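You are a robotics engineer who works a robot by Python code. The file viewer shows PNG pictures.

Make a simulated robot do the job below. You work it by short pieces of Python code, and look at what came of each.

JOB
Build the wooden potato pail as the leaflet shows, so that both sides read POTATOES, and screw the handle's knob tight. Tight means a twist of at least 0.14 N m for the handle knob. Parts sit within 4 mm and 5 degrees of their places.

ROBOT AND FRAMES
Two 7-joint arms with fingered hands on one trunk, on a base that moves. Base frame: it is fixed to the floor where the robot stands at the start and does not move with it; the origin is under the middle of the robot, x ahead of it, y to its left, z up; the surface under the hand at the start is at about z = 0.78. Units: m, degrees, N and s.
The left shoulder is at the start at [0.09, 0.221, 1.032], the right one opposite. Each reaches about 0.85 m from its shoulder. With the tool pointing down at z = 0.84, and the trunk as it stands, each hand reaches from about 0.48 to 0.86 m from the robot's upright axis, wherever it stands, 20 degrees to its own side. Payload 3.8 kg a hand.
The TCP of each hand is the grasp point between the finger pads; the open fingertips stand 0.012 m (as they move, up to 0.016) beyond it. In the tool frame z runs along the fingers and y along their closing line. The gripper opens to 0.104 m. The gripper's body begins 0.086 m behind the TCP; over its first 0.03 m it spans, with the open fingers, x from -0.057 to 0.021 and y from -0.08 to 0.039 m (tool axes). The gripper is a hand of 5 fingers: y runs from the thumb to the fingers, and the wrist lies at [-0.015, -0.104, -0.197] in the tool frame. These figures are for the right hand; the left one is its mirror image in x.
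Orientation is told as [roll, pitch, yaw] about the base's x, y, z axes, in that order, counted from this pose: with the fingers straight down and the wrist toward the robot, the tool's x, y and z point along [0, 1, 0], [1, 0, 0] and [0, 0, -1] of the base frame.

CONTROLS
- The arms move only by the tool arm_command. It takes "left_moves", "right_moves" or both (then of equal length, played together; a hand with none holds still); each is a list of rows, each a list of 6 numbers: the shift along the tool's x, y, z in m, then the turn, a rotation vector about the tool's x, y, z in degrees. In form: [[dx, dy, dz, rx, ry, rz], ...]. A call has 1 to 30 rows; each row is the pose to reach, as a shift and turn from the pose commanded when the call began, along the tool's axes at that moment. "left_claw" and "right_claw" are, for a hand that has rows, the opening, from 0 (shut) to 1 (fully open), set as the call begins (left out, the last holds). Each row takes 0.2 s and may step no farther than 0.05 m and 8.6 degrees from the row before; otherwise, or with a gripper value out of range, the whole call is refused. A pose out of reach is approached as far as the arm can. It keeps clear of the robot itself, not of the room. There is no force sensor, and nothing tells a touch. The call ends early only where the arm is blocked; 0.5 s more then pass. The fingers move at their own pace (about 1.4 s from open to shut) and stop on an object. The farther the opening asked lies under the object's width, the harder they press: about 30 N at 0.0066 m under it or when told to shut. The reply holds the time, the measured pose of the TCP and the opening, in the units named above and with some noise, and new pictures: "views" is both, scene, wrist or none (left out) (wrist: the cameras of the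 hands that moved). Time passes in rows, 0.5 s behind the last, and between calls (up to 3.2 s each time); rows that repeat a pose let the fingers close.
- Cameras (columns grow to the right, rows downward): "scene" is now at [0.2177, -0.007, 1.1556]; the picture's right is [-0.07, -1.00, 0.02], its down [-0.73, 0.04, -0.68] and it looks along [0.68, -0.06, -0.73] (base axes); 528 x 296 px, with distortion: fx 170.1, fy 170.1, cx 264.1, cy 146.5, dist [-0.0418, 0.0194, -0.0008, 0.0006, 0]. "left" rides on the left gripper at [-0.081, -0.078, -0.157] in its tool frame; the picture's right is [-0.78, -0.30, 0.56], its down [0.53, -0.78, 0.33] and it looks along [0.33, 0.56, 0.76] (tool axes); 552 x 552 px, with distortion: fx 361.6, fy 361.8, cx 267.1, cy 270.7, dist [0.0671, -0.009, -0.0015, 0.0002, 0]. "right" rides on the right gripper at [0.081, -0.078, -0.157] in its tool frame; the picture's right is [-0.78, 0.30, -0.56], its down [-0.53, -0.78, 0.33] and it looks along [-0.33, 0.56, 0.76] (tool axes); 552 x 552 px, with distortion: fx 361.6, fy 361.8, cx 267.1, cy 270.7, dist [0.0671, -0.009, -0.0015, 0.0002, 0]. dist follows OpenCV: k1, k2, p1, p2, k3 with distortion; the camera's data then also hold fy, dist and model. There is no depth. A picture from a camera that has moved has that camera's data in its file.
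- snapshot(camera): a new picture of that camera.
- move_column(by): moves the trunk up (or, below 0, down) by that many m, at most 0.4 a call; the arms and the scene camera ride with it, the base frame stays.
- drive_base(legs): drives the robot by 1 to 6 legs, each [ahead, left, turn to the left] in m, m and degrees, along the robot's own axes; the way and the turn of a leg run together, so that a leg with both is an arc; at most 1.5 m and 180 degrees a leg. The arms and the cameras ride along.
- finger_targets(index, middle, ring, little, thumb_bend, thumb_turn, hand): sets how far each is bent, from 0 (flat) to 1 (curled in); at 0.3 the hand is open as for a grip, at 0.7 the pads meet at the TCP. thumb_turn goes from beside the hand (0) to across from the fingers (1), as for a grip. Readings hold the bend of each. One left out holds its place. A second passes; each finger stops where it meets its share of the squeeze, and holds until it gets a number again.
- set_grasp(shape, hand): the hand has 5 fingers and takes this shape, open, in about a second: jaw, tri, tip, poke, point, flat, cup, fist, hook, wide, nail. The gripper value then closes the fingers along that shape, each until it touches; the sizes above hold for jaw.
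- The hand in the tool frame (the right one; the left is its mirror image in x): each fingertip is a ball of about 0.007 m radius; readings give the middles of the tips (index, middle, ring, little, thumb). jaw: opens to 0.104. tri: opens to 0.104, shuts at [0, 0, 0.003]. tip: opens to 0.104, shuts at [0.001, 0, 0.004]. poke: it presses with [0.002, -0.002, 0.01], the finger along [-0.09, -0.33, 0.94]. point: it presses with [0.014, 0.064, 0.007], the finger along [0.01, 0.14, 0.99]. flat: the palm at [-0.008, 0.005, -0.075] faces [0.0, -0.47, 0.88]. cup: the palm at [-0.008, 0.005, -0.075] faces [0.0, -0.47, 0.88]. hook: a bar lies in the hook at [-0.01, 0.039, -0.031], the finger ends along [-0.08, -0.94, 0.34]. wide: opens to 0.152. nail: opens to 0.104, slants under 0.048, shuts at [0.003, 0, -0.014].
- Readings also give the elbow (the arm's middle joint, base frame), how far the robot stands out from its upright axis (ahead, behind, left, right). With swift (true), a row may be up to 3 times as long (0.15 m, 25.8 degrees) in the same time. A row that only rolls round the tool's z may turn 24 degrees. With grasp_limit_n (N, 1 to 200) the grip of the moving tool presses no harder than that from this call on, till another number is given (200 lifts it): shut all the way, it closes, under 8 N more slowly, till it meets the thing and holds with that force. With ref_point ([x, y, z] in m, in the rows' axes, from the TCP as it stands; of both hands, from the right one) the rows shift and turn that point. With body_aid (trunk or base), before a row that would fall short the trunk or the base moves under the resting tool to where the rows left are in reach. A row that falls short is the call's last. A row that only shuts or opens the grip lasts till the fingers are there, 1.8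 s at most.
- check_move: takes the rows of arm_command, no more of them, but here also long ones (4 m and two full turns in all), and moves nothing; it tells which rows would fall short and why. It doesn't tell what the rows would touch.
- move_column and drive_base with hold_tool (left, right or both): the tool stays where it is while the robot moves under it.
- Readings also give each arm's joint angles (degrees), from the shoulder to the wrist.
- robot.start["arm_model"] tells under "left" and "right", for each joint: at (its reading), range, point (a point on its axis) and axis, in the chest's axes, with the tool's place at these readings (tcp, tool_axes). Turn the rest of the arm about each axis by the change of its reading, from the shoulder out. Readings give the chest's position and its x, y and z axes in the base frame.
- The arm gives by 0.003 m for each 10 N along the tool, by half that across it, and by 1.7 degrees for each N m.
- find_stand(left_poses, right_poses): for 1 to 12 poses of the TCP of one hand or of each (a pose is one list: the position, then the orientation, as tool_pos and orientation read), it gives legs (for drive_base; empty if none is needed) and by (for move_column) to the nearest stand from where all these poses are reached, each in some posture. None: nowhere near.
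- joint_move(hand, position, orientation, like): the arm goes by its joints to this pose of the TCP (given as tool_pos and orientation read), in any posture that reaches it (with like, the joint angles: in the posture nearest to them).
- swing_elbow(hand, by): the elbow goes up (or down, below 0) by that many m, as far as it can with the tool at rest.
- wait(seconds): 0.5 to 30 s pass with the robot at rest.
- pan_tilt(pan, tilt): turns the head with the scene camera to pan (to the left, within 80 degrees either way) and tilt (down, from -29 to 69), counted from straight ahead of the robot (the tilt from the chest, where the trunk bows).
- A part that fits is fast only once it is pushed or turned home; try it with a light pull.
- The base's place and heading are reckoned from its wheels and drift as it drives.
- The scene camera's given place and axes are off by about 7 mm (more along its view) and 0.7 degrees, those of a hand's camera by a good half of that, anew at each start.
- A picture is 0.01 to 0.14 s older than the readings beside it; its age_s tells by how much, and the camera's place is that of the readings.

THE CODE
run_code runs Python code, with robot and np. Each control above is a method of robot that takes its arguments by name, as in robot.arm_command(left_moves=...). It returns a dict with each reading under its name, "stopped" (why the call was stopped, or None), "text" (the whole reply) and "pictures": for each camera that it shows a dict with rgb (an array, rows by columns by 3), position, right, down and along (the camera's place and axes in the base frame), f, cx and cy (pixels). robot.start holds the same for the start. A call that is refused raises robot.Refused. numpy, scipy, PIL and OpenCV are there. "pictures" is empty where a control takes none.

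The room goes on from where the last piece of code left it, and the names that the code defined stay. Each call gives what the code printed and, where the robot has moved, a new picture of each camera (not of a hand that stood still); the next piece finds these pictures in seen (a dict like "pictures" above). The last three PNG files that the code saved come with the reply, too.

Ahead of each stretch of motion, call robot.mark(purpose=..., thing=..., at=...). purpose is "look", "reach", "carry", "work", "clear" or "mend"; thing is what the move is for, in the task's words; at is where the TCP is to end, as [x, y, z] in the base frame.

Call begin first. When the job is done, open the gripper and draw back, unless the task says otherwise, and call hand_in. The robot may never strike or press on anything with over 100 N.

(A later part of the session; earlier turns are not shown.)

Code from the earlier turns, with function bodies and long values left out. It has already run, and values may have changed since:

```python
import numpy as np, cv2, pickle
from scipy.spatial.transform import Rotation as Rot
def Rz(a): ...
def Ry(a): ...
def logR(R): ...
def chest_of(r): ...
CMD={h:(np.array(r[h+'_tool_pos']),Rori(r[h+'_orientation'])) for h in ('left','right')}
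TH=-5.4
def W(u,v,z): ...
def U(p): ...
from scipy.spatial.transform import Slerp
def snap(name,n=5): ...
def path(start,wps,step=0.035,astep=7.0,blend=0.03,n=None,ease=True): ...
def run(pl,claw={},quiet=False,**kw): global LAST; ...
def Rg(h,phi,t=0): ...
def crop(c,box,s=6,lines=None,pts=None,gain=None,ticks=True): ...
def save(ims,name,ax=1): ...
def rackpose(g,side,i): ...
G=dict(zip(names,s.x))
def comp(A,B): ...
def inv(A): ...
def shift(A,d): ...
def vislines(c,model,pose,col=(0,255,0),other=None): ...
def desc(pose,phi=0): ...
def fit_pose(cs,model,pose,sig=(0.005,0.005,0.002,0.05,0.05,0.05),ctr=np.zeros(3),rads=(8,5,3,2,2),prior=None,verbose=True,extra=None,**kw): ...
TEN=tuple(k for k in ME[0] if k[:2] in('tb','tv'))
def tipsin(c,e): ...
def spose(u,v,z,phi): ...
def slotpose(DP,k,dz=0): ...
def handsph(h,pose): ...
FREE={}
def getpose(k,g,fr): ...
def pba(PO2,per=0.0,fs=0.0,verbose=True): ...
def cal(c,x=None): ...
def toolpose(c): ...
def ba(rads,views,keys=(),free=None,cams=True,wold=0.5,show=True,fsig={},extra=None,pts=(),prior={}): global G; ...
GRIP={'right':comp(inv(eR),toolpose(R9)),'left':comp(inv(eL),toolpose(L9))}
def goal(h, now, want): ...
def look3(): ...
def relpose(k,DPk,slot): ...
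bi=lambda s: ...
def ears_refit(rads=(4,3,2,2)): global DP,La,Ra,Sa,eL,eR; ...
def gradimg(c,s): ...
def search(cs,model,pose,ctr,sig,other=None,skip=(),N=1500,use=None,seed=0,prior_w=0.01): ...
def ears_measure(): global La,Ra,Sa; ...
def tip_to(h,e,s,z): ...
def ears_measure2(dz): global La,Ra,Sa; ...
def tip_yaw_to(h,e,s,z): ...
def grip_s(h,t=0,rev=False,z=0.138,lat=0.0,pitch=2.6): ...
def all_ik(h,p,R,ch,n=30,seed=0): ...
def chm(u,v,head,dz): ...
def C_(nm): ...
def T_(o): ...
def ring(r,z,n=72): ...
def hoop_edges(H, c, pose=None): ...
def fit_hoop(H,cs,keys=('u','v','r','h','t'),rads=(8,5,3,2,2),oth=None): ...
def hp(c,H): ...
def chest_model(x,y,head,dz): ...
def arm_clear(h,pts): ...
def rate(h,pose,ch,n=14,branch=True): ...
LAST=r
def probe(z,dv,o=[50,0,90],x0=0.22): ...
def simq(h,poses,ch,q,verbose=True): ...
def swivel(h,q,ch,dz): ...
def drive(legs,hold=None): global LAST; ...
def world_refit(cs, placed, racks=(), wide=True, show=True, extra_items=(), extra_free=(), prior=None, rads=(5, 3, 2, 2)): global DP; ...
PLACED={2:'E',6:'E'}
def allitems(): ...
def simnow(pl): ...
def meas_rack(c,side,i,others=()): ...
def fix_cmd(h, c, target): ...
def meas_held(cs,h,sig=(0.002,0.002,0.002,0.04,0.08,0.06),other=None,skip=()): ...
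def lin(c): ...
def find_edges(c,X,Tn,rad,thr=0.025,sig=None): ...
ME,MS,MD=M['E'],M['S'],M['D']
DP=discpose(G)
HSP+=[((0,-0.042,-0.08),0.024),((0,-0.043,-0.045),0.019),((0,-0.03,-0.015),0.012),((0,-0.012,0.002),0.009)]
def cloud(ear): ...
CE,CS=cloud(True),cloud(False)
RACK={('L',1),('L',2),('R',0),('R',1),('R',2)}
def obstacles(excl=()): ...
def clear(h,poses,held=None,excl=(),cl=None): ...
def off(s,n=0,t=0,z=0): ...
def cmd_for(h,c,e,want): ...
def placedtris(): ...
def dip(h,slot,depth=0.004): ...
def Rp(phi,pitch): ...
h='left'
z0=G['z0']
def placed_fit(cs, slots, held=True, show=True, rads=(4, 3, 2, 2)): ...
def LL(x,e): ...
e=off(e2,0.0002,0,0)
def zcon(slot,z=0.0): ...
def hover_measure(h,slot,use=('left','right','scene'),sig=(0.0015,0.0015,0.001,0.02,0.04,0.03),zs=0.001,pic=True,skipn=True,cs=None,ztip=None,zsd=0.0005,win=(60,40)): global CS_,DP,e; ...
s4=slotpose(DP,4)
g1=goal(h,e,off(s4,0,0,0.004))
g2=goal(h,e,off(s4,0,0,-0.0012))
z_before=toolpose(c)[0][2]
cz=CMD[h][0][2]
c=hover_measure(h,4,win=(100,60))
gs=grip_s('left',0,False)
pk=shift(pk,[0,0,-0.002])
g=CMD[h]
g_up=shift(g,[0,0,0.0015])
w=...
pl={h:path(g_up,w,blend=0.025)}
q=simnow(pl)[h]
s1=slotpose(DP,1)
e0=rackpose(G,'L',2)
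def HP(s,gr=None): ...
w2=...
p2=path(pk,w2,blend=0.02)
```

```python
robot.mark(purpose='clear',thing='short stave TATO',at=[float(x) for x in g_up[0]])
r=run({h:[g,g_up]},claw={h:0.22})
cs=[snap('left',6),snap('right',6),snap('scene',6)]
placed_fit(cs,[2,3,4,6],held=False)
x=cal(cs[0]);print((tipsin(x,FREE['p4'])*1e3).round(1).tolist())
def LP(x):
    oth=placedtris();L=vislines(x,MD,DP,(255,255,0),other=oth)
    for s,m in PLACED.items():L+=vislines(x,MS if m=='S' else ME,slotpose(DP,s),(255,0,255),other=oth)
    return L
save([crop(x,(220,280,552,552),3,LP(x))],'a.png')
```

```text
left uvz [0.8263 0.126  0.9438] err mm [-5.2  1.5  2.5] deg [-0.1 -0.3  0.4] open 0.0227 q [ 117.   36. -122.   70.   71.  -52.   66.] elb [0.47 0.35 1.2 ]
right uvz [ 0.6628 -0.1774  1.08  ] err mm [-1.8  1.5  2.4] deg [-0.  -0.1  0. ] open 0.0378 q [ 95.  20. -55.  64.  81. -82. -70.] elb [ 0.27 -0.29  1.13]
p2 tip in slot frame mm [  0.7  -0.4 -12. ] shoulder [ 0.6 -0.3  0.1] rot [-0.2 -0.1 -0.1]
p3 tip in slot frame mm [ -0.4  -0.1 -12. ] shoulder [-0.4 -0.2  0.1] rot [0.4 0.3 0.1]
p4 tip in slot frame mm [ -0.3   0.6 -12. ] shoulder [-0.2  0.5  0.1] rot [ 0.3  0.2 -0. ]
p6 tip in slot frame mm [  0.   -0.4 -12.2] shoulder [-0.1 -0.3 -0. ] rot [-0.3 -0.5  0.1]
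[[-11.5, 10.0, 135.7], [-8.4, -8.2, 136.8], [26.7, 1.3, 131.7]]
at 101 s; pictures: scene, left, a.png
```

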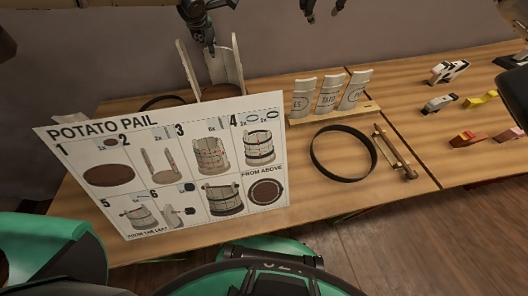

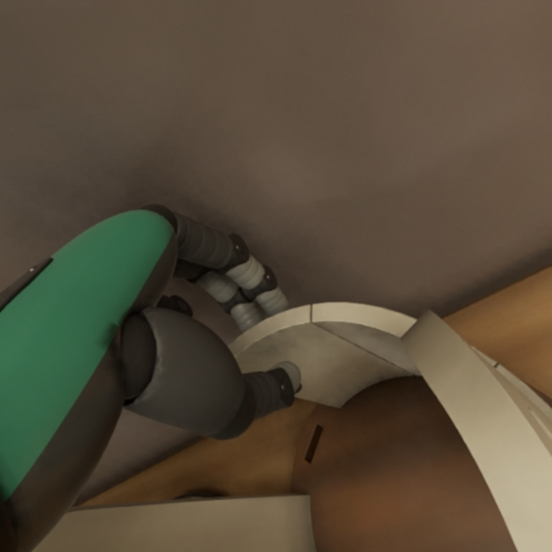

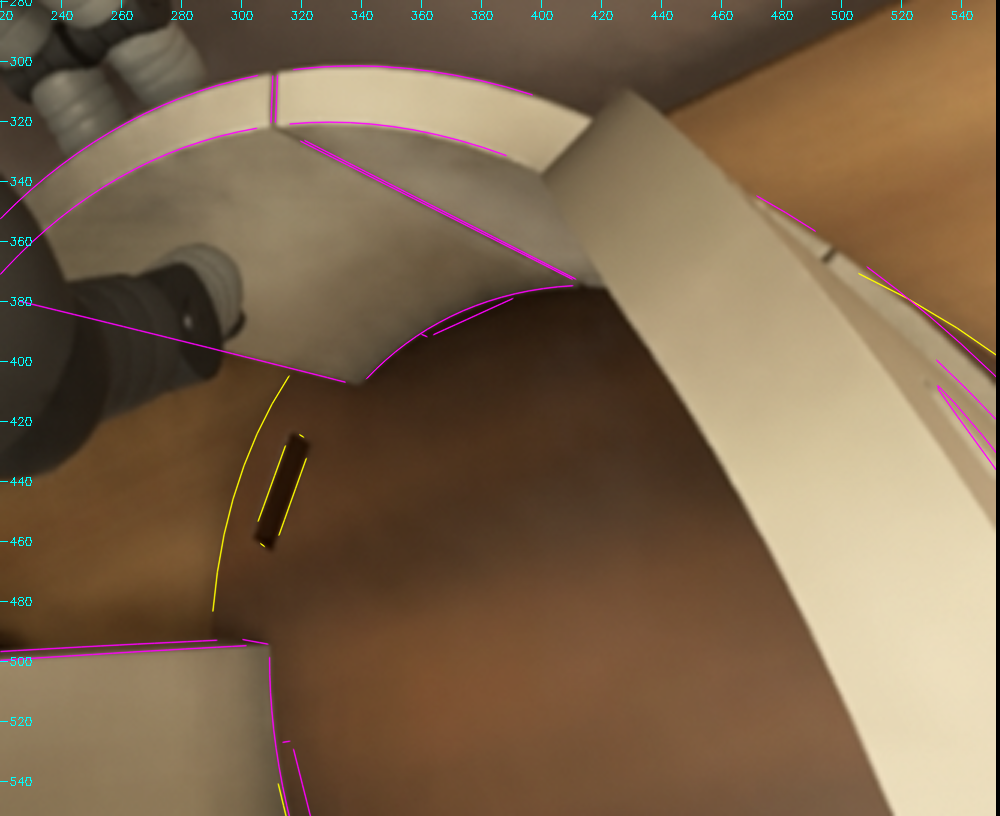

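```python
def leanR(R,deg,az=0): return Rz(TH+az)@Ry(deg)@Rz(-TH-az)@R
Rl=leanR(g[1],-3)
a0=(W(0.827,0.125,0.944),Rl);a1=(W(0.8265,0.125,0.956),Rl)
w=[(W(0.824,0.127,0.985),Rl),(W(0.775,0.14,1.065),g[1]),(W(0.70,0.26,1.075),Rg(h,0)),(W(0.60,0.47,1.02),pk[1]),shift(pk,[0,0,0.04]),pk]
p1=path(a1,w,blend=0.022);pl={h:[a0,a1]+p1}
simnow(pl);clear(h,pl[h],excl=(4,))
robot.mark(purpose='reach',thing='short stave ES',at=[float(x) for x in pk[0]])
r=run(pl)
c=snap('left');e=meas_rack(c,'L',2)
print(desc(e),desc(rackpose(G,'L',2)))
print('tips',(tipsin(c,e)*1e3).round(1).tolist())
print('grip now',(comp(inv(e),toolpose(c))[0]*1e3).round(1),'want',(gs[0]*1e3).round(1))
save([crop(c,(150,200,552,552),2.5,vislines(c,MS,e))],'a.png')
```

```text
left 21 err 0.0002 q [148, 125, -117, 117, 64, -81, 13] elbow [0.19 0.56 1.01] arm clr (0.081, 0) hand clr (0.059, 20) margin (18, 1, 14)
 hand mm [19, 19, 25, 46, 52, 58, 40, 31, 33, 49, 72, 98, 125, 155, 185, 215, 246, 269, 285, 280, 277] wall 0.018
left uvz [0.5836 0.4997 0.9414] err mm [-2.   1.3  2.3] deg [-0.3 -0.3  0.3] open 0.0235 q [ 144.  124. -114.  117.   67.  -80.   14.] elb [0.18 0.57 1.02]
right uvz [ 0.6638 -0.1792  1.0791] err mm [-0.8 -0.3  1.5] deg [-0.  -0.1  0. ] open 0.0378 q [ 95.  20. -54.  64.  81. -82. -69.] elb [ 0.28 -0.29  1.13]
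[('l', 109, 0.29, 0.3)]
st uvz [0.5785 0.4981 0.8031] rot(n,t,z) [ 0.  -0.1 -0.5] sd [0.7 0.7 0.5] [0.1 0.1 0.3]
uvz [0.5785 0.4981 0.8031] rot(n,t,z) [ 0.  -0.1 -0.5] uvz [0.5791 0.4985 0.8031] rot(n,t,z) [ 0.   0.  -0.4]
tips [[23.1, -8.0, 134.0], [23.1, 9.8, 133.0], [-14.7, 1.4, 136.5]]
grip now [  4.6   1.4 138.2] want [  6.4   0.  138. ]
at 105 s; pictures: scene, left, a.png
```

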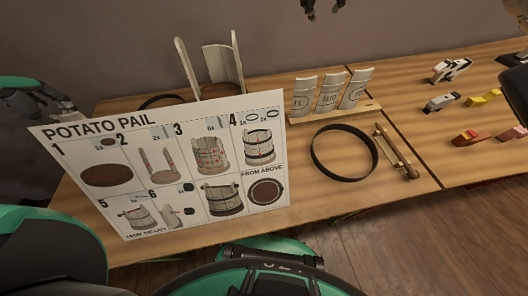

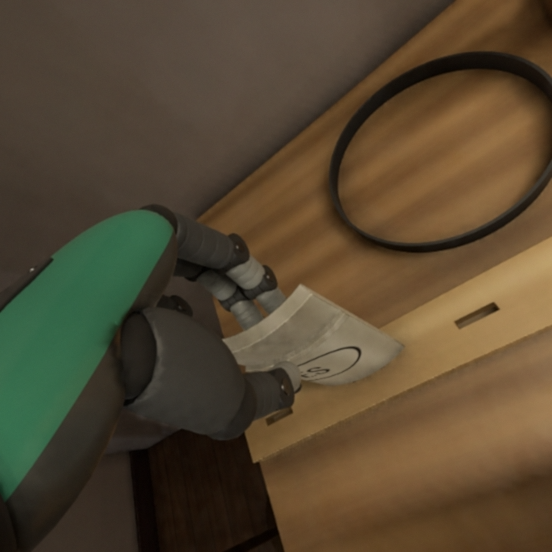

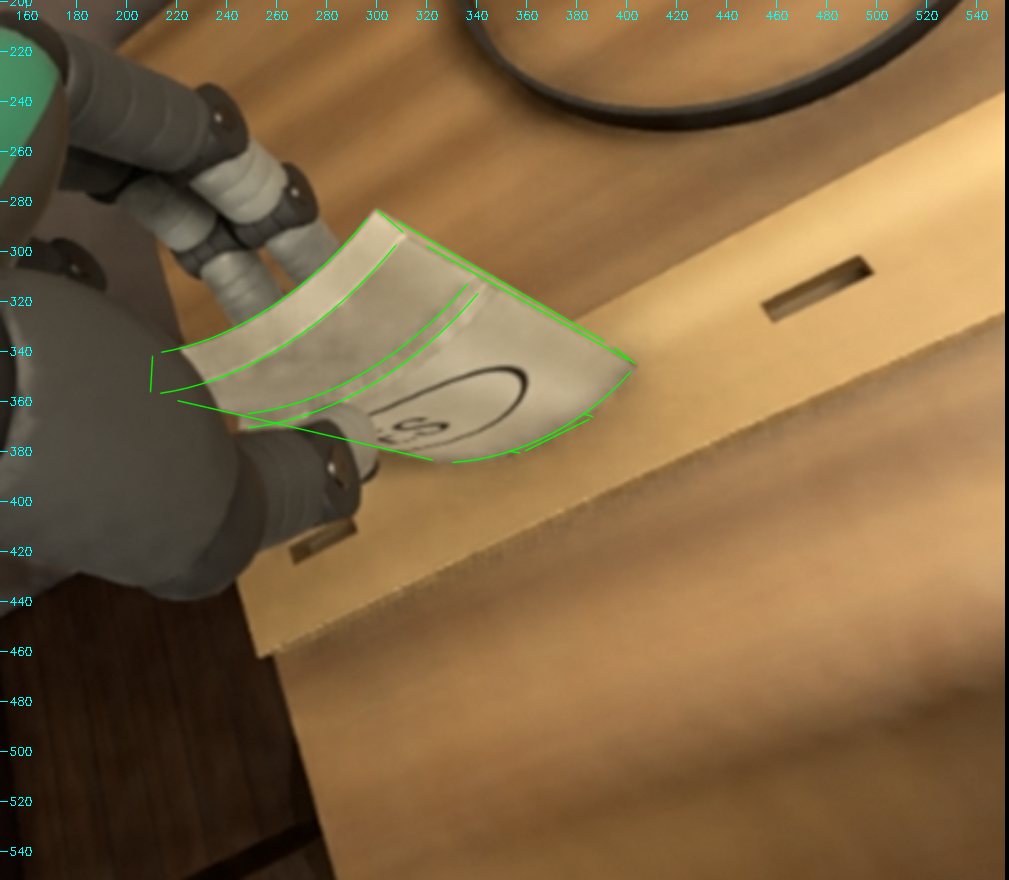

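```python
g=shift(CMD[h],Rz(TH)@[0.002,-0.001,0])
robot.mark(purpose='reach',thing='short stave ES',at=[float(x) for x in g[0]])
r=run({h:[g]*4},claw={h:0},grasp_limit_n=12)
c=snap('left');GRIP[h]=gs;ctrS=gs[0]
e=fit_pose([c],MS,e,prior=e,ctr=np.zeros(3),sig=(0.001,0.001,0.0004,0.01,0.04,0.03),rads=(5,3,2,2),skip=TEN)
print(desc(e));print('tips',(tipsin(c,e)*1e3).round(1).tolist())
GRIP[h]=comp(inv(e),toolpose(c));print((GRIP[h][0]*1e3).round(1),np.degrees(logR(gs[1].T@GRIP[h][1])).round(1))
ok=r['left_opening']<0.008 and np.abs(GRIP[h][0]-gs[0]).max()<0.004
if ok:
    gr=(GRIP[h][0]*[0,1,1]+gs[0]*[1,0,0],gs[1])
    l0=[shift(CMD[h],[0,0,z]) for z in (0.005,0.013)]
    w2=[shift(CMD[h],[0,0,0.04]),HP(spose(0.585,0.40,z0+0.06,0),gr),HP(spose(0.60,0.20,z0+0.06,20),gr),HP(off(s1,-0.02,0.028,0.04),gr),HP(off(s1,-0.004,0.008,0.02),gr),HP(off(s1,-0.002,0.005,0.015),gr)]
    pl={h:l0+path(l0[-1],w2,blend=0.02)};simnow(pl);clear(h,pl[h],gr)
    robot.mark(purpose='carry',thing='short stave ES',at=[float(x) for x in w2[-1][0]])
    r=run(pl)
    c=hover_measure(h,1,skipn=False)
```

```text
left uvz [0.5857 0.4989 0.9412] err mm [-1.8  1.5  2.1] deg [-0.3 -0.3  0.3] open 0.0067 q [ 144.  124. -114.  117.   67.  -79.   14.] elb [0.19 0.57 1.02]
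right uvz [ 0.6638 -0.1786  1.0783] err mm [-0.8  0.3  0.7] deg [0. 0. 0.] open 0.0378 q [ 95.  20. -54.  64.  81. -82. -69.] elb [ 0.28 -0.29  1.13]
 fit dx mm [0.2 0.9 0. ] deg [-0.15 -0.78 -0.71] sd [0.3 0.4 0.4] [0.18 0.14 0.39] [(119, 0.26)]
uvz [0.5787 0.499  0.8031] rot(n,t,z) [-0.1 -0.9 -1.2]
tips [[18.0, -9.0, 133.9], [17.9, 7.8, 133.0], [-2.5, -0.4, 136.6]]
[  9.2  -0.4 137.9] [ 0.7 -0.2 -0.9]
left 18 err 0.0001 q [123, 25, -119, 83, 83, -91, 117] elbow [0.46 0.3  1.23] arm clr (0.086, 6) hand clr (0.063, 0) margin (16, 4, 7)
 hand mm [276, 279, 284, 261, 230, 200, 170, 141, 114, 90, 72, 63, 59, 62, 67, 39, 24, 19] wall 0.162
 part mm [277, 277, 277, 255, 226, 198, 169, 142, 119, 101, 91, 90, 91, 86, 58, 33, 15, 6]
left uvz [0.6795 0.0705 0.9611] err mm [-0.9  0.4  3.5] deg [-0.1 -0.2  0.2] open 0.0049 q [ 122.   26. -117.   84.   81.  -92.  117.] elb [0.46 0.31 1.23]
right uvz [ 0.6639 -0.1789  1.0782] err mm [-0.7  0.   0.6] deg [0. 0. 0.] open 0.0378 q [ 95.  20. -55.  64.  81. -82. -70.] elb [ 0.27 -0.29  1.13]
[('l', 111, 0.27, 1.1), ('r', 112, 0.25, 1.1), ('s', 113, 0.36, 0.4)]
D1 uvz [0.7451 0.127  0.8049] rot(n,t,z) [ 0.  -0.  -0.3] sd [0.4 0.4 0.2] [0.  0.  0.1]
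st uvz [0.6733 0.0664 0.8242] rot(n,t,z) [ 0.8 -0.2 48.5] sd [0.4 0.4 0.3] [0.1 0.1 0.2]
st tip in slot frame mm [-3.4  7.6  7.2] shoulder [-3.4  7.4 19.3] rot [ 0.8 -0.2  3.8]
 tips [[16.9, -9.8, 132.7], [17.0, 7.9, 134.3], [-2.3, -1.1, 135.0]]
at 111 s; pictures: scene, left, a.png
```

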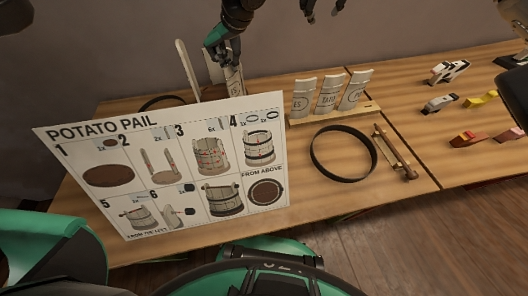

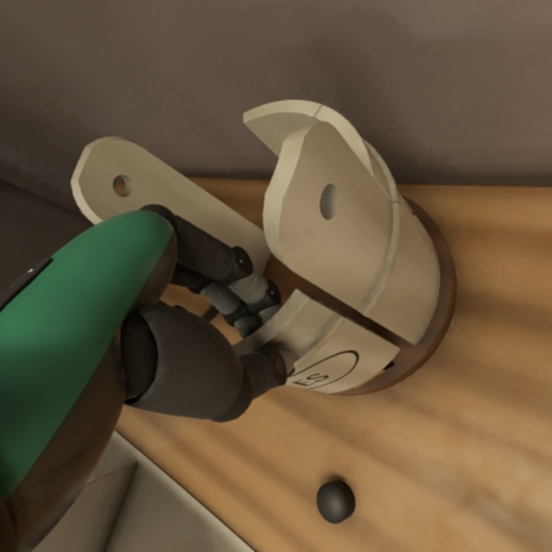

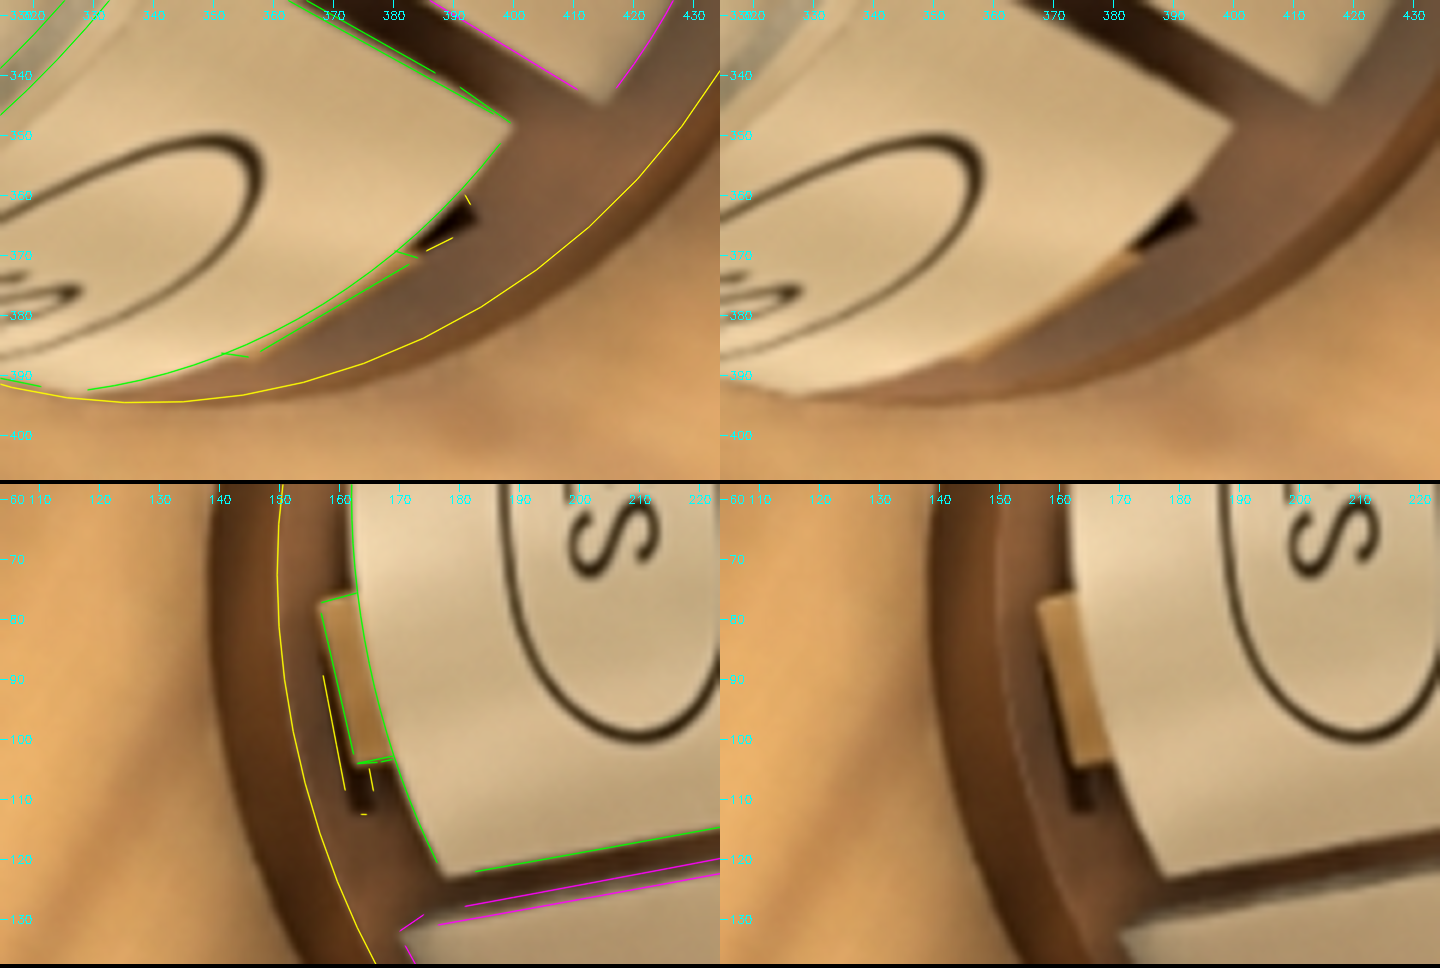

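```python
s1=slotpose(DP,1)
g0=goal(h,e,off(s1,-0.001,0.003,G['tl']+0.005));g1=goal(h,e,off(s1,0,0.0002,G['tl']+0.003))
robot.mark(purpose='carry',thing='short stave ES',at=[float(x) for x in g1[0]])
r=run({h:path(CMD[h],[g0],step=0.004,astep=2,ease=False)+[g1]})
c=hover_measure(h,1)
```

```text
left uvz [0.6869 0.0686 0.9553] err mm [-0.3  0.1  1.9] deg [-0.3 -0.2  0.3] open 0.0051 q [ 122.   27. -118.   84.   80.  -89.  115.] elb [0.46 0.31 1.23]
right uvz [ 0.664 -0.179  1.078] err mm [-0.6 -0.1  0.4] deg [0. 0. 0.] open 0.0378 q [ 95.  20. -55.  64.  81. -82. -70.] elb [ 0.27 -0.29  1.13]
[('l', 114, 0.27, 1.8), ('r', 115, 0.23, 0.9), ('s', 116, 0.31, 0.4)]
D1 uvz [0.7452 0.1274 0.8049] rot(n,t,z) [ 0.  -0.  -0.3] sd [0.4 0.4 0.2] [0.  0.  0.1]
st uvz [0.6813 0.0647 0.8196] rot(n,t,z) [ 0.3 -0.4 45.1] sd [0.4 0.4 0.4] [0.1 0.1 0.3]
st tip in slot frame mm [0.8 0.5 2.5] shoulder [ 0.7  0.4 14.7] rot [ 0.3 -0.4  0.4]
 tips [[16.9, -9.2, 132.7], [17.0, 8.5, 134.2], [-2.2, -0.3, 135.1]]
at 112 s; pictures: scene, left, a.png
```

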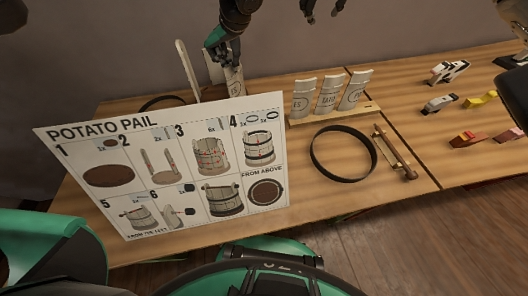

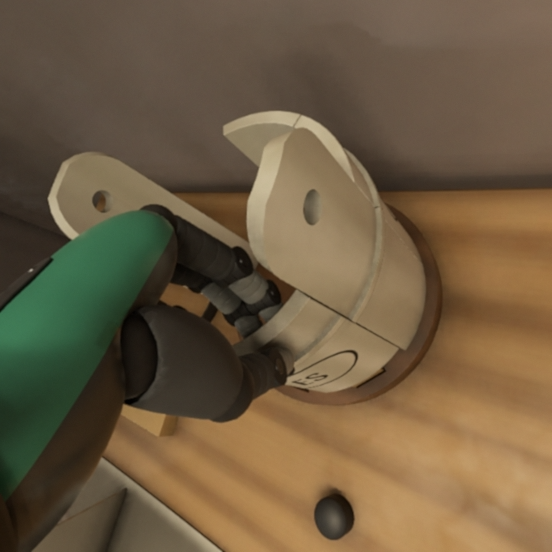

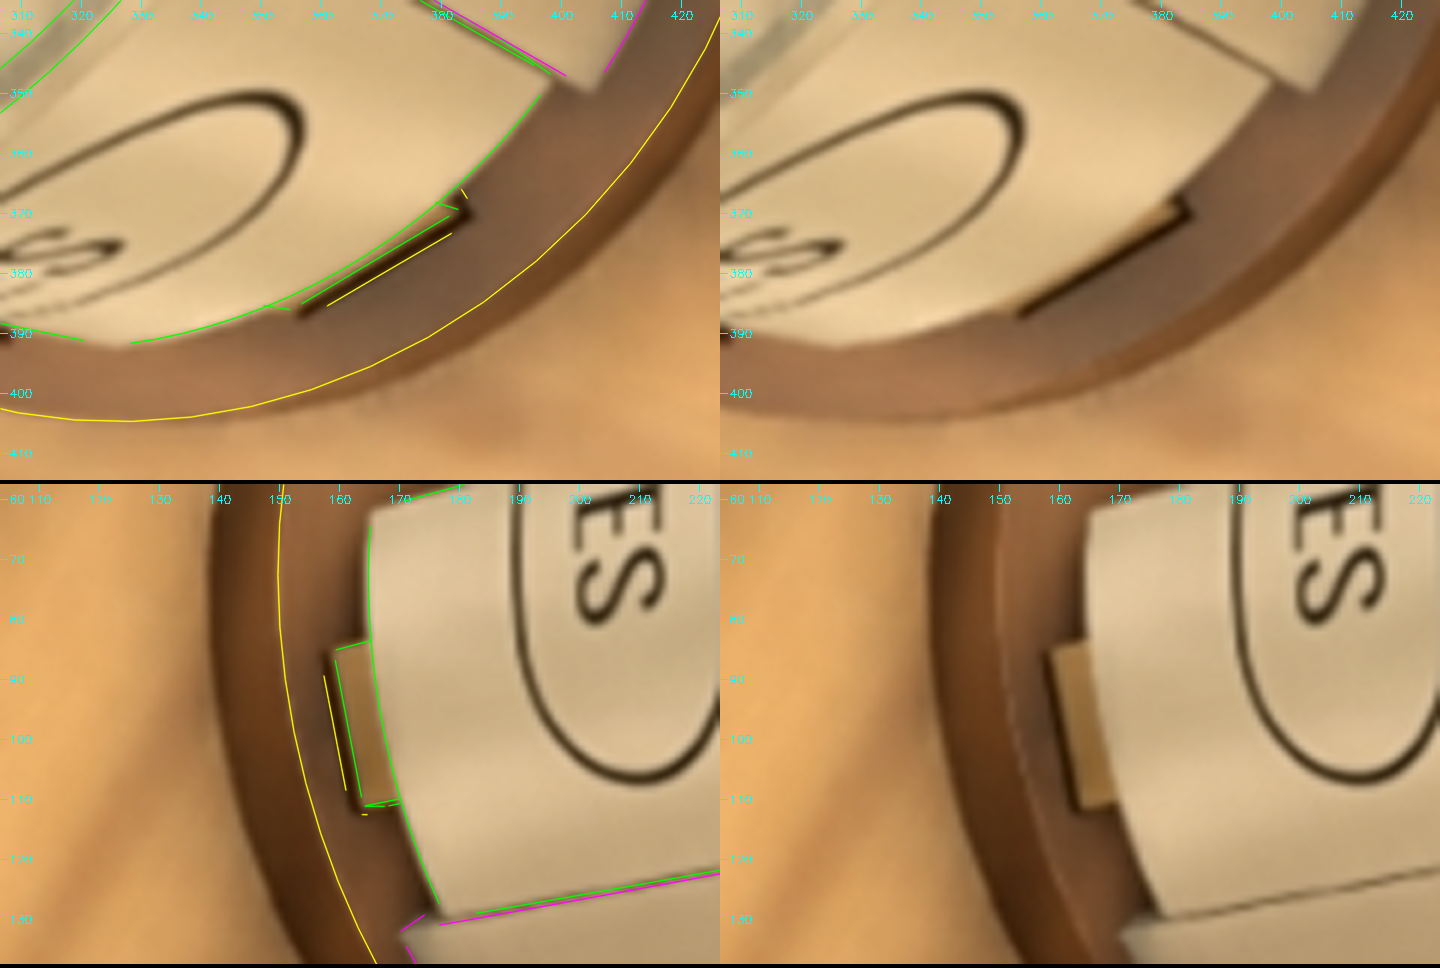

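```python
def dip2(h,slot,depth=0.004):
    global c,r
    s=slotpose(DP,slot);z=(s[1].T@(e[0]-s[0]))[2]-G['tl'];z1=min(z,0.0025)
    g1=goal(h,e,off(s,0,0,G['tl']+z1));z0_=toolpose(c)[0][2];cz=CMD[h][0][2]
    rows=path(CMD[h],[g1],step=0.004,astep=1.5,ease=False)+[shift(g1,[0,0,0.001-z1]),shift(g1,[0,0,-0.0012-z1]),shift(g1,[0,0,-depth-z1])]
    r=run({h:rows});c=hover_measure(h,slot)
    fell=z0_-toolpose(c)[0][2];print('hand fell',round(fell*1e3,1),'cmd',round((cz-CMD[h][0][2])*1e3,1))
    s=slotpose(DP,slot);return (s[1].T@(e[0]-s[0]))[2]-G['tl']<-0.0022 and fell>(cz-CMD[h][0][2])-0.002
def seat(h,slot,pre=0.0012):
    global c,r
    s=slotpose(DP,slot);g1=goal(h,e,off(s,0,0,0.004));g2=goal(h,e,off(s,0,0,-pre));z0_=toolpose(c)[0][2];cz=CMD[h][0][2]
    r=run({h:[g1,shift(g2,[0,0,0.002]),g2]});c=hover_measure(h,slot)
    print('hand fell',round((z0_-toolpose(c)[0][2])*1e3,1),'cmd',round((cz-CMD[h][0][2])*1e3,1))
robot.mark(purpose='carry',thing='short stave ES',at=[float(x) for x in comp(s1,GRIP[h])[0]])
if dip2(h,1): seat(h,1)
```

```text
left uvz [0.6867 0.0688 0.9507] err mm [-0.4 -0.1  3.8] deg [-0.3 -0.2  0.2] open 0.0051 q [ 121.   28. -118.   85.   80.  -88.  115.] elb [0.46 0.32 1.22]
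right uvz [ 0.6639 -0.1788  1.0782] err mm [-0.7  0.1  0.6] deg [0. 0. 0.] open 0.0378 q [ 95.  20. -55.  64.  81. -82. -70.] elb [ 0.27 -0.29  1.13]
[('l', 117, 0.21, 0.4), ('r', 118, 0.23, 0.9), ('s', 119, 0.32, 0.1)]
D1 uvz [0.7455 0.1272 0.8048] rot(n,t,z) [ 0.  -0.  -0.2] sd [0.4 0.4 0.2] [0.  0.  0.1]
st uvz [0.6812 0.0635 0.8131] rot(n,t,z) [-0.3 -0.  44.5] sd [0.4 0.5 0.4] [0.1 0.1 0.3]
st tip in slot frame mm [-0.3 -0.  -3.8] shoulder [-0.3  0.   8.3] rot [-0.3 -0.  -0.3]
 tips [[17.0, -9.7, 132.7], [17.1, 8.0, 134.3], [-3.0, -0.1, 135.9]]
hand fell 6.5 cmd 6.6
left uvz [0.6869 0.0707 0.9423] err mm [-0.9  1.9  5. ] deg [-0.6 -0.4 -0.1] open 0.0057 q [ 120.   28. -118.   85.   79.  -87.  116.] elb [0.46 0.32 1.22]
right uvz [ 0.6633 -0.1789  1.0786] err mm [-1.3  0.1  1. ] deg [-0.  -0.1  0. ] open 0.0378 q [ 95.  20. -55.  64.  81. -82. -70.] elb [ 0.27 -0.29  1.13]
[('l', 120, 0.21, 1.1), ('r', 121, 0.22, 0.9), ('s', 122, 0.32, 0.3)]
D1 uvz [0.7448 0.1272 0.8047] rot(n,t,z) [ 0.  -0.  -0.2] sd [0.4 0.4 0.2] [0.  0.  0.1]
st uvz [0.681  0.064  0.8054] rot(n,t,z) [ 0.1  0.1 44.9] sd [0.4 0.5 0.4] [0.1 0.1 0.3]
st tip in slot frame mm [  0.4   0.  -11.4] shoulder [ 0.4 -0.   0.7] rot [0.1 0.1 0.1]
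 tips [[16.9, -9.3, 132.6], [17.2, 8.4, 134.0], [-2.9, 0.5, 135.6]]
hand fell 7.9 cmd 9.5
at 114 s; pictures: scene, left, a.png
```

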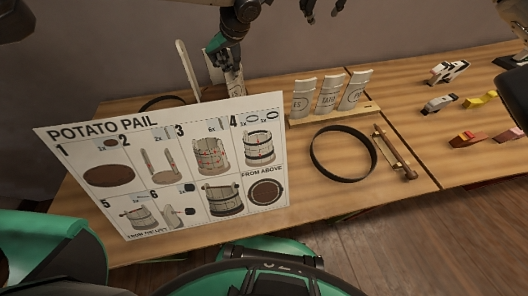

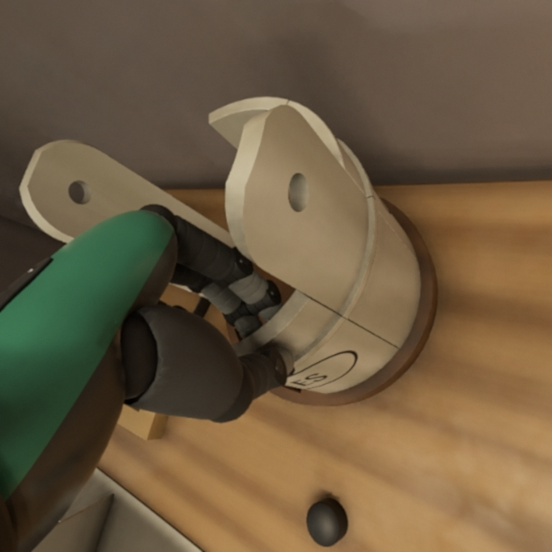

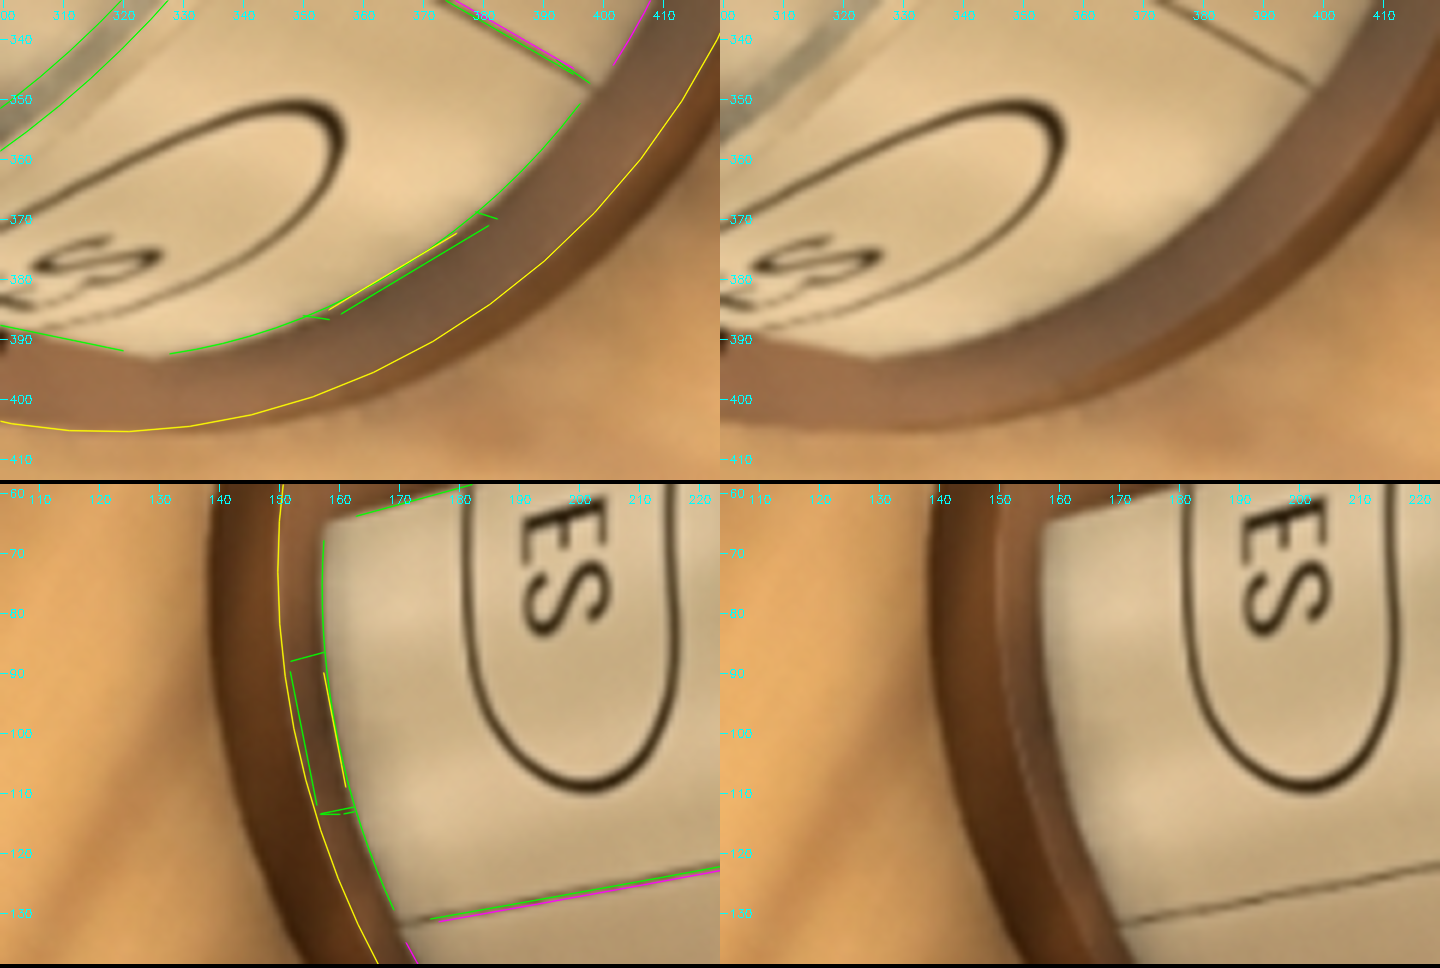

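```python
print(HSP);print(U(CS_[1]['position']))
```

```text
[((0.081, -0.078, -0.157), 0.028), ((0.045, -0.075, -0.155), 0.015), ((-0.015, -0.104, -0.197), 0.045), ((-0.015, -0.071, -0.153), 0.042), ((-0.015, -0.05, -0.125), 0.035), ((-0.038, 0.018, -0.08), 0.02), ((-0.038, -0.01, -0.1), 0.02), ((-0.017, 0.018, -0.08), 0.02), ((-0.017, -0.01, -0.1), 0.02), ((0.003, 0.018, -0.08), 0.02), ((0.003, -0.01, -0.1), 0.02), ((0.009, 0.026, -0.065), 0.012), ((0.009, 0.035, -0.035), 0.0105), ((0.009, 0.024, -0.012), 0.009), ((0.009, 0.01, 0.003), 0.0075), ((-0.009, 0.026, -0.065), 0.012), ((-0.009, 0.035, -0.035), 0.0105), ((-0.009, 0.024, -0.012), 0.009), ((-0.009, 0.01, 0.003), 0.0075), ((-0.028, 0.028, -0.06), 0.011), ((-0.028, 0.026, -0.038), 0.01), ((-0.028, 0.004, -0.04), 0.009), ((-0.046, 0.028, -0.06), 0.011), ((-0.046, 0.026, -0.038), 0.01), ((-0.046, 0.004, -0.04), 0.009), ((0, -0.042, -0.08), 0.024), ((0, -0.043, -0.045), 0.019), ((0, -0.03, -0.015), 0.012), ((0, -0.012, 0.002), 0.009)]
[ 0.4991 -0.2044  1.193 ]
at 114 s; pictures: none, as the robot has not moved
```

```python
WALL=0.873
def clear(h,poses,held=None,excl=(),cl=None):
    T=obstacles(excl);hc=[];sc=[];wl=[]
    for p in poses:
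        C,rr=handsph(h,p);hc.append((T.query(C)[0]-rr).min());wl.append((WALL-U(C)[:,0]-rr).min())
        if held is not None: e=comp(p,inv(held));sc.append(T.query((CS if cl is None else cl)@e[1].T+e[0])[0].min())
    print(' hand mm',np.round(np.array(hc)*1e3).astype(int).tolist(),'wall',round(min(wl),3))
    if sc:print(' part mm',np.round(np.array(sc)*1e3).astype(int).tolist())
PLACED[1]='S'
s5=slotpose(DP,5)
for pitch in (2.6,6.3):
  for t in (0,-8,8):
    for lat in (0,):
        gr=grip_s('right',t,True,lat=lat,pitch=pitch);print(pitch,t,lat,end='');clear('right',[comp(off(s5,-0.006,0,z),gr) for z in (0.1,0.06,0.03)]+[comp(s5,gr)])
print(chest_of(LAST)[0],chm(0.0605,0.1091,-20.2,0.08)[0])
for bv_,hd in ((0.1091,20),(0.1455,20),(0.1091,15),(0.1091,25)):
    ch=chm(0.0605,bv_,hd,0.08);print('stand',bv_,hd)
    for pitch in (2.6,6.3):
        gr=grip_s('right',0,True,pitch=pitch)
        print(' pick',pitch,rate('right',comp(rackpose(G,'R',0),gr),ch),rate('right',comp(off(rackpose(G,'R',0),0,0,0.02),gr),ch))
    print(' s5',rate('right',comp(s5,gr),ch),rate('right',comp(off(s5,0,0,0.17),gr),ch))
    gr=grip_s('right',0,False,pitch=0)
    print(' R1,R2',rate('right',comp(rackpose(G,'R',1),gr),ch),rate('right',comp(rackpose(G,'R',2),gr),ch))
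    print(' s7,s0',rate('right',comp(slotpose(DP,7),gr),ch),rate('right',comp(slotpose(DP,0),gr),ch))
    print(' leftpark',rate('left',(W(0.664,0.433,1.078),Rg('left',-70,32)),ch))
print(desc(CMD['right']),desc((W(0.664,-0.178,1.078),Rg('right',70,32))))
```

```text
2.6 0 0 hand mm [34, 21, 20, 20] wall 0.003
2.6 -8 0 hand mm [34, 21, 22, 17] wall -0.003
2.6 8 0 hand mm [34, 19, 17, 9] wall 0.009
6.3 0 0 hand mm [33, 21, 21, 18] wall 0.006
6.3 -8 0 hand mm [33, 21, 22, 16] wall -0.0
6.3 8 0 hand mm [34, 19, 18, 8] wall 0.011
[0.0807 0.0929 1.1394] [0.0871 0.095  1.1321]
stand 0.1091 20
 pick 2.6 (4, np.float64(0.191), [134, 62, -137, 82, 129, -111, -146]) (8, np.float64(0.197), [-34, 127, 25, 82, 139, -107, -152])
 pick 6.3 (3, np.float64(0.187), [135, 57, -143, 78, 135, -112, -150]) (0, np.float64(0.19), [139, 55, -147, 78, 137, -113, -150])
 s5 (56, np.float64(0.072), [100, 36, -91, 63, 89, -47, 3]) (48, np.float64(0.1), [113, 29, -83, 50, 93, -65, -3])
 R1,R2 (16, np.float64(0.196), [58, 125, -60, 128, 79, -41, 42]) (23, np.float64(0.219), [103, 124, -90, 117, 80, -58, 16])
 s7,s0 (18, np.float64(0.122), [126, 13, -129, 76, 92, -86, 120]) (35, np.float64(0.078), [110, 50, -100, 108, 59, -80, 82])
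 leftpark (47, np.float64(0.154), [98, 32, -64, 69, 95, -68, -66])
stand 0.1455 20
 pick 2.6 (2, np.float64(0.178), [140, 63, -145, 81, 128, -111, -152]) (0, np.float64(0.18), [140, 64, -141, 81, 128, -115, -150])
 pick 6.3 (0, np.float64(0.171), [135, 62, -141, 77, 129, -115, -152]) no 0.002
 s5 (57, np.float64(0.063), [99, 42, -90, 67, 90, -47, 0]) (41, np.float64(0.126), [124, 35, -106, 55, 112, -58, -6])
 R1,R2 (20, np.float64(0.196), [60, 127, -64, 124, 86, -38, 32]) (23, np.float64(0.213), [105, 124, -91, 111, 84, -58, 8])
 s7,s0 (17, np.float64(0.079), [115, 26, -109, 83, 73, -98, 118]) (32, np.float64(0.064), [102, 57, -90, 112, 56, -82, 77])
 leftpark (49, np.float64(0.162), [99, 31, -66, 73, 93, -66, -60])
stand 0.1091 15
 pick 2.6 (6, np.float64(0.189), [130, 51, -137, 77, 134, -109, -149]) (5, np.float64(0.197), [135, 50, -141, 77, 137, -110, -150])
 pick 6.3 (1, np.float64(0.188), [132, 45, -146, 73, 141, -109, -154]) (0, np.float64(0.196), [135, 45, -147, 73, 142, -111, -155])
 s5 (28, np.float64(0.087), [113, 23, -119, 54, 119, -36, -7]) (37, np.float64(0.091), [113, 18, -81, 39, 94, -65, -8])
 R1,R2 (18, np.float64(0.196), [86, 110, -76, 126, 72, -57, 39]) (29, np.float64(0.235), [108, 115, -94, 115, 78, -60, 18])
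 s7,s0 (21, np.float64(0.078), [115, 10, -112, 68, 78, -94, 115]) (38, np.float64(0.079), [111, 42, -101, 103, 61, -77, 82])
 leftpark (47, np.float64(0.155), [96, 41, -63, 76, 94, -68, -63])
stand 0.1091 25
 pick 2.6 (9, np.float64(0.184), [-26, 118, 17, 87, 135, -106, -150]) (7, np.float64(0.186), [-23, 118, 17, 87, 136, -108, -149])
 pick 6.3 (7, np.float64(0.179), [-30, 120, 19, 83, 137, -108, -152]) (4, np.float64(0.181), [-28, 120, 19, 83, 138, -111, -151])
 s5 (59, np.float64(0.081), [98, 46, -88, 70, 85, -48, 6]) (41, np.float64(0.129), [126, 39, -106, 59, 107, -58, 0])
 R1,R2 (14, np.float64(0.196), [67, 132, -70, 130, 81, -41, 38]) (15, np.float64(0.202), [106, 132, -91, 117, 81, -60, 12])
 s7,s0 (18, np.float64(0.121), [127, 21, -129, 82, 89, -88, 123]) (31, np.float64(0.076), [107, 58, -96, 113, 57, -83, 82])
 leftpark (46, np.float64(0.152), [99, 23, -65, 62, 96, -68, -70])
uvz [ 0.6646 -0.179   1.0776] rot(n,t,z) [-167.9   29.3  172.6] uvz [ 0.664 -0.178  1.078] rot(n,t,z) [-180.   32.  160.]
at 114 s; pictures: none, as the robot has not moved
```

```python
def mirror(pose,v0=0.1273):
    M=Rz(TH)@np.diag([1,-1,1])@Rz(-TH);p=U(pose[0]);return W(p[0],2*v0-p[1],p[2]),M@pose[1]@np.diag([-1,1,1])
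pL=mirror(CMD['right']);pL=(W(0.655,0.43,1.075),pL[1]);print(desc(pL))
g=CMD[h];a0=shift(g,[0,0,0.002])
w=[shift(g,[0,0,0.045]),(W(0.665,0.085,1.04),g[1]),(W(0.64,0.25,1.08),Slerp([0,1],Rot.from_matrix([g[1],pL[1]]))(0.55).as_matrix()),pL]
pl={h:[g,a0]+path(a0,w,blend=0.025)}
q=simnow(pl)[h];clear(h,pl[h],excl=(1,))
for hd in range(-15,21,5):
    q=simq('left',[pL],chm(0.0605,0.1091,hd,0.08),q)
q=np.array(LAST['right_joint angles'])
for hd in range(-15,21,5):
    q=simq('right',[CMD['right']],chm(0.0605,0.1091,hd,0.08),q)
qR=q
```

```text
uvz [0.655 0.43  1.075] rot(n,t,z) [-167.9  -29.3    7.4]
left 25 err 0.0001 q [152, 99, -115, 102, 96, -82, -63] elbow [0.28 0.57 1.11] arm clr (0.101, 0) hand clr (0.121, 22) margin (18, 1, 22)
 hand mm [9, 10, 12, 16, 31, 51, 65, 77, 71, 68, 67, 69, 72, 76, 82, 88, 95, 104, 117, 129, 143, 159, 177, 191, 197] wall 0.141
left 1 err 0.0001 q [152, 90, -118, 100, 101, -76, -63] elbow [0.27 0.58 1.14] arm clr (0.161, 0) hand clr (0.128, 0) margin (18, 1, 0)
left 1 err 0.0001 q [149, 81, -121, 97, 106, -70, -64] elbow [0.26 0.59 1.17] arm clr (0.175, 0) hand clr (0.128, 0) margin (21, 1, 0)
left 1 err 0.0001 q [145, 72, -122, 93, 112, -64, -66] elbow [0.25 0.58 1.2 ] arm clr (0.185, 0) hand clr (0.128, 0) margin (25, 1, 0)
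left 1 err 0.0001 q [141, 63, -121, 89, 117, -61, -68] elbow [0.25 0.58 1.22] arm clr (0.19, 0) hand clr (0.128, 0) margin (26, 3, 0)
left 1 err 0.0001 q [137, 54, -119, 84, 122, -59, -71] elbow [0.24 0.57 1.23] arm clr (0.193, 0) hand clr (0.128, 0) margin (28, 3, 0)
left 1 err 0.0001 q [133, 45, -116, 79, 125, -58, -74] elbow [0.24 0.56 1.24] arm clr (0.193, 0) hand clr (0.128, 0) margin (31, 3, 0)
left 1 err 0.0002 q [129, 37, -113, 72, 128, -58, -77] elbow [0.23 0.54 1.24] arm clr (0.192, 0) hand clr (0.128, 0) margin (34, 3, 0)
left 1 err 0.0 q [126, 28, -111, 65, 130, -59, -80] elbow [0.23 0.53 1.24] arm clr (0.189, 0) hand clr (0.128, 0) margin (34, 5, 0)
right 1 err 0.0001 q [93, 29, -53, 71, 81, -84, -66] elbow [ 0.29 -0.3   1.12] arm clr (0.248, 0) hand clr (0.214, 0) margin (31, 6, 0)
right 1 err 0.0001 q [91, 37, -51, 78, 82, -84, -63] elbow [ 0.29 -0.32  1.11] arm clr (0.251, 0) hand clr (0.214, 0) margin (31, 6, 0)
right 1 err 0.0001 q [89, 46, -49, 84, 83, -85, -61] elbow [ 0.3  -0.33  1.1 ] arm clr (0.254, 0) hand clr (0.214, 0) margin (30, 6, 0)
right 1 err 0.0001 q [86, 54, -46, 89, 84, -85, -59] elbow [ 0.31 -0.34  1.1 ] arm clr (0.257, 0) hand clr (0.214, 0) margin (30, 6, 0)
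right 1 err 0.0001 q [82, 63, -43, 93, 87, -84, -58] elbow [ 0.31 -0.34  1.1 ] arm clr (0.254, 0) hand clr (0.214, 0) margin (31, 6, 0)
right 1 err 0.0001 q [79, 73, -40, 98, 90, -82, -57] elbow [ 0.31 -0.35  1.11] arm clr (0.244, 0) hand clr (0.214, 0) margin (33, 6, 0)
right 1 err 0.0002 q [74, 84, -39, 101, 96, -79, -57] elbow [ 0.3  -0.35  1.13] arm clr (0.233, 0) hand clr (0.214, 0) margin (36, 6, 0)
right 1 err 0.0002 q [71, 97, -39, 104, 103, -73, -59] elbow [ 0.29 -0.35  1.15] arm clr (0.219, 0) hand clr (0.214, 0) margin (40, 4, 0)
at 114 s; pictures: none, as the robot has not moved
```

```python
robot.mark(purpose='clear',thing='short stave ES',at=[float(x) for x in pL[0]])
r=run({h:pl[h][:2]},claw={h:0.2})
cs=[snap('left',6),snap('right',6),snap('scene',6)]
placed_fit(cs,[1,2,3,4,6],held=False)
x=cal(cs[0]);tp=tipsin(x,FREE['p1']);print((tp*1e3).round(1).tolist())
if np.abs(np.degrees(logR(slotpose(DP,1)[1].T@FREE['p1'][1]))).max()<1 and tp[:2,0].min()>0.0195 and tp[2,0]<-0.0065:
    r=run({h:pl[h][2:]})
    cs=[snap('left',6),snap('right',6),snap('scene',6)]
    placed_fit(cs,[1,2,3,4,6],held=False)
x=cal(cs[0]);y=cal(cs[1]);save([crop(x,(200,0,552,300),2.2,LP(x)),crop(y,(100,0,452,300),2.2,LP(y))],'a.png')
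```

```text
left uvz [0.687  0.0705 0.9418] err mm [-0.8  1.7  2.5] deg [-0.  -0.1  0.1] open 0.0213 q [ 120.   28. -118.   84.   79.  -88.  115.] elb [0.46 0.32 1.22]
right uvz [ 0.6638 -0.1788  1.0783] err mm [-0.8  0.1  0.7] deg [-0.  -0.1  0. ] open 0.0378 q [ 95.  20. -55.  64.  81. -82. -70.] elb [ 0.27 -0.29  1.13]
p1 tip in slot frame mm [  0.6   0.6 -11.7] shoulder [0.6 0.6 0.4] rot [ 0.1 -0.  -0.7]
p2 tip in slot frame mm [  0.2  -0.4 -12.1] shoulder [ 0.2 -0.3  0. ] rot [-0.1 -0.1  0.1]
p3 tip in slot frame mm [  0.4  -0.4 -11.9] shoulder [ 0.4 -0.4  0.2] rot [ 0.1 -0.1  1. ]
p4 tip in slot frame mm [ -0.2   0.2 -12.3] shoulder [-0.2  0.3 -0.1] rot [-0.4  0.2 -0.1]
p6 tip in slot frame mm [ -0.3  -0.  -12. ] shoulder [-0.4 -0.   0.1] rot [-0.2 -0.3  0.3]
[[25.5, -8.9, 131.3], [26.3, 6.7, 132.1], [-10.4, 0.6, 134.6]]
left uvz [0.6527 0.4324 1.076 ] err mm [-2.3  2.4  1. ] deg [-0.3 -0.6 -0.2] open 0.0213 q [ 150.   99. -112.  103.   96.  -82.  -63.] elb [0.28 0.57 1.11]
right uvz [ 0.6639 -0.1787  1.0784] err mm [-0.7  0.2  0.8] deg [-0.  -0.1  0. ] open 0.0378 q [ 95.  20. -55.  64.  81. -82. -70.] elb [ 0.28 -0.29  1.13]
p1 tip in slot frame mm [  0.4   0.4 -11.8] shoulder [0.4 0.4 0.4] rot [-0.2  0.  -0.9]
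p2 tip in slot frame mm [ -0.1  -0.1 -11.7] shoulder [-0.1 -0.1  0.5] rot [-0.2 -0.   0.3]
p3 tip in slot frame mm [ -0.2  -0.8 -11.6] shoulder [-0.2 -0.8  0.6] rot [0.1 0.1 0.5]
p4 tip in slot frame mm [ -0.1   0.1 -12. ] shoulder [-0.1  0.1  0.1] rot [-0.1 -0.1 -0.1]
p6 tip in slot frame mm [  0.1   0.  -11.6] shoulder [0.1 0.  0.6] rot [ 0.  -0.2 -0.2]
at 120 s; pictures: scene, left, a.png
```

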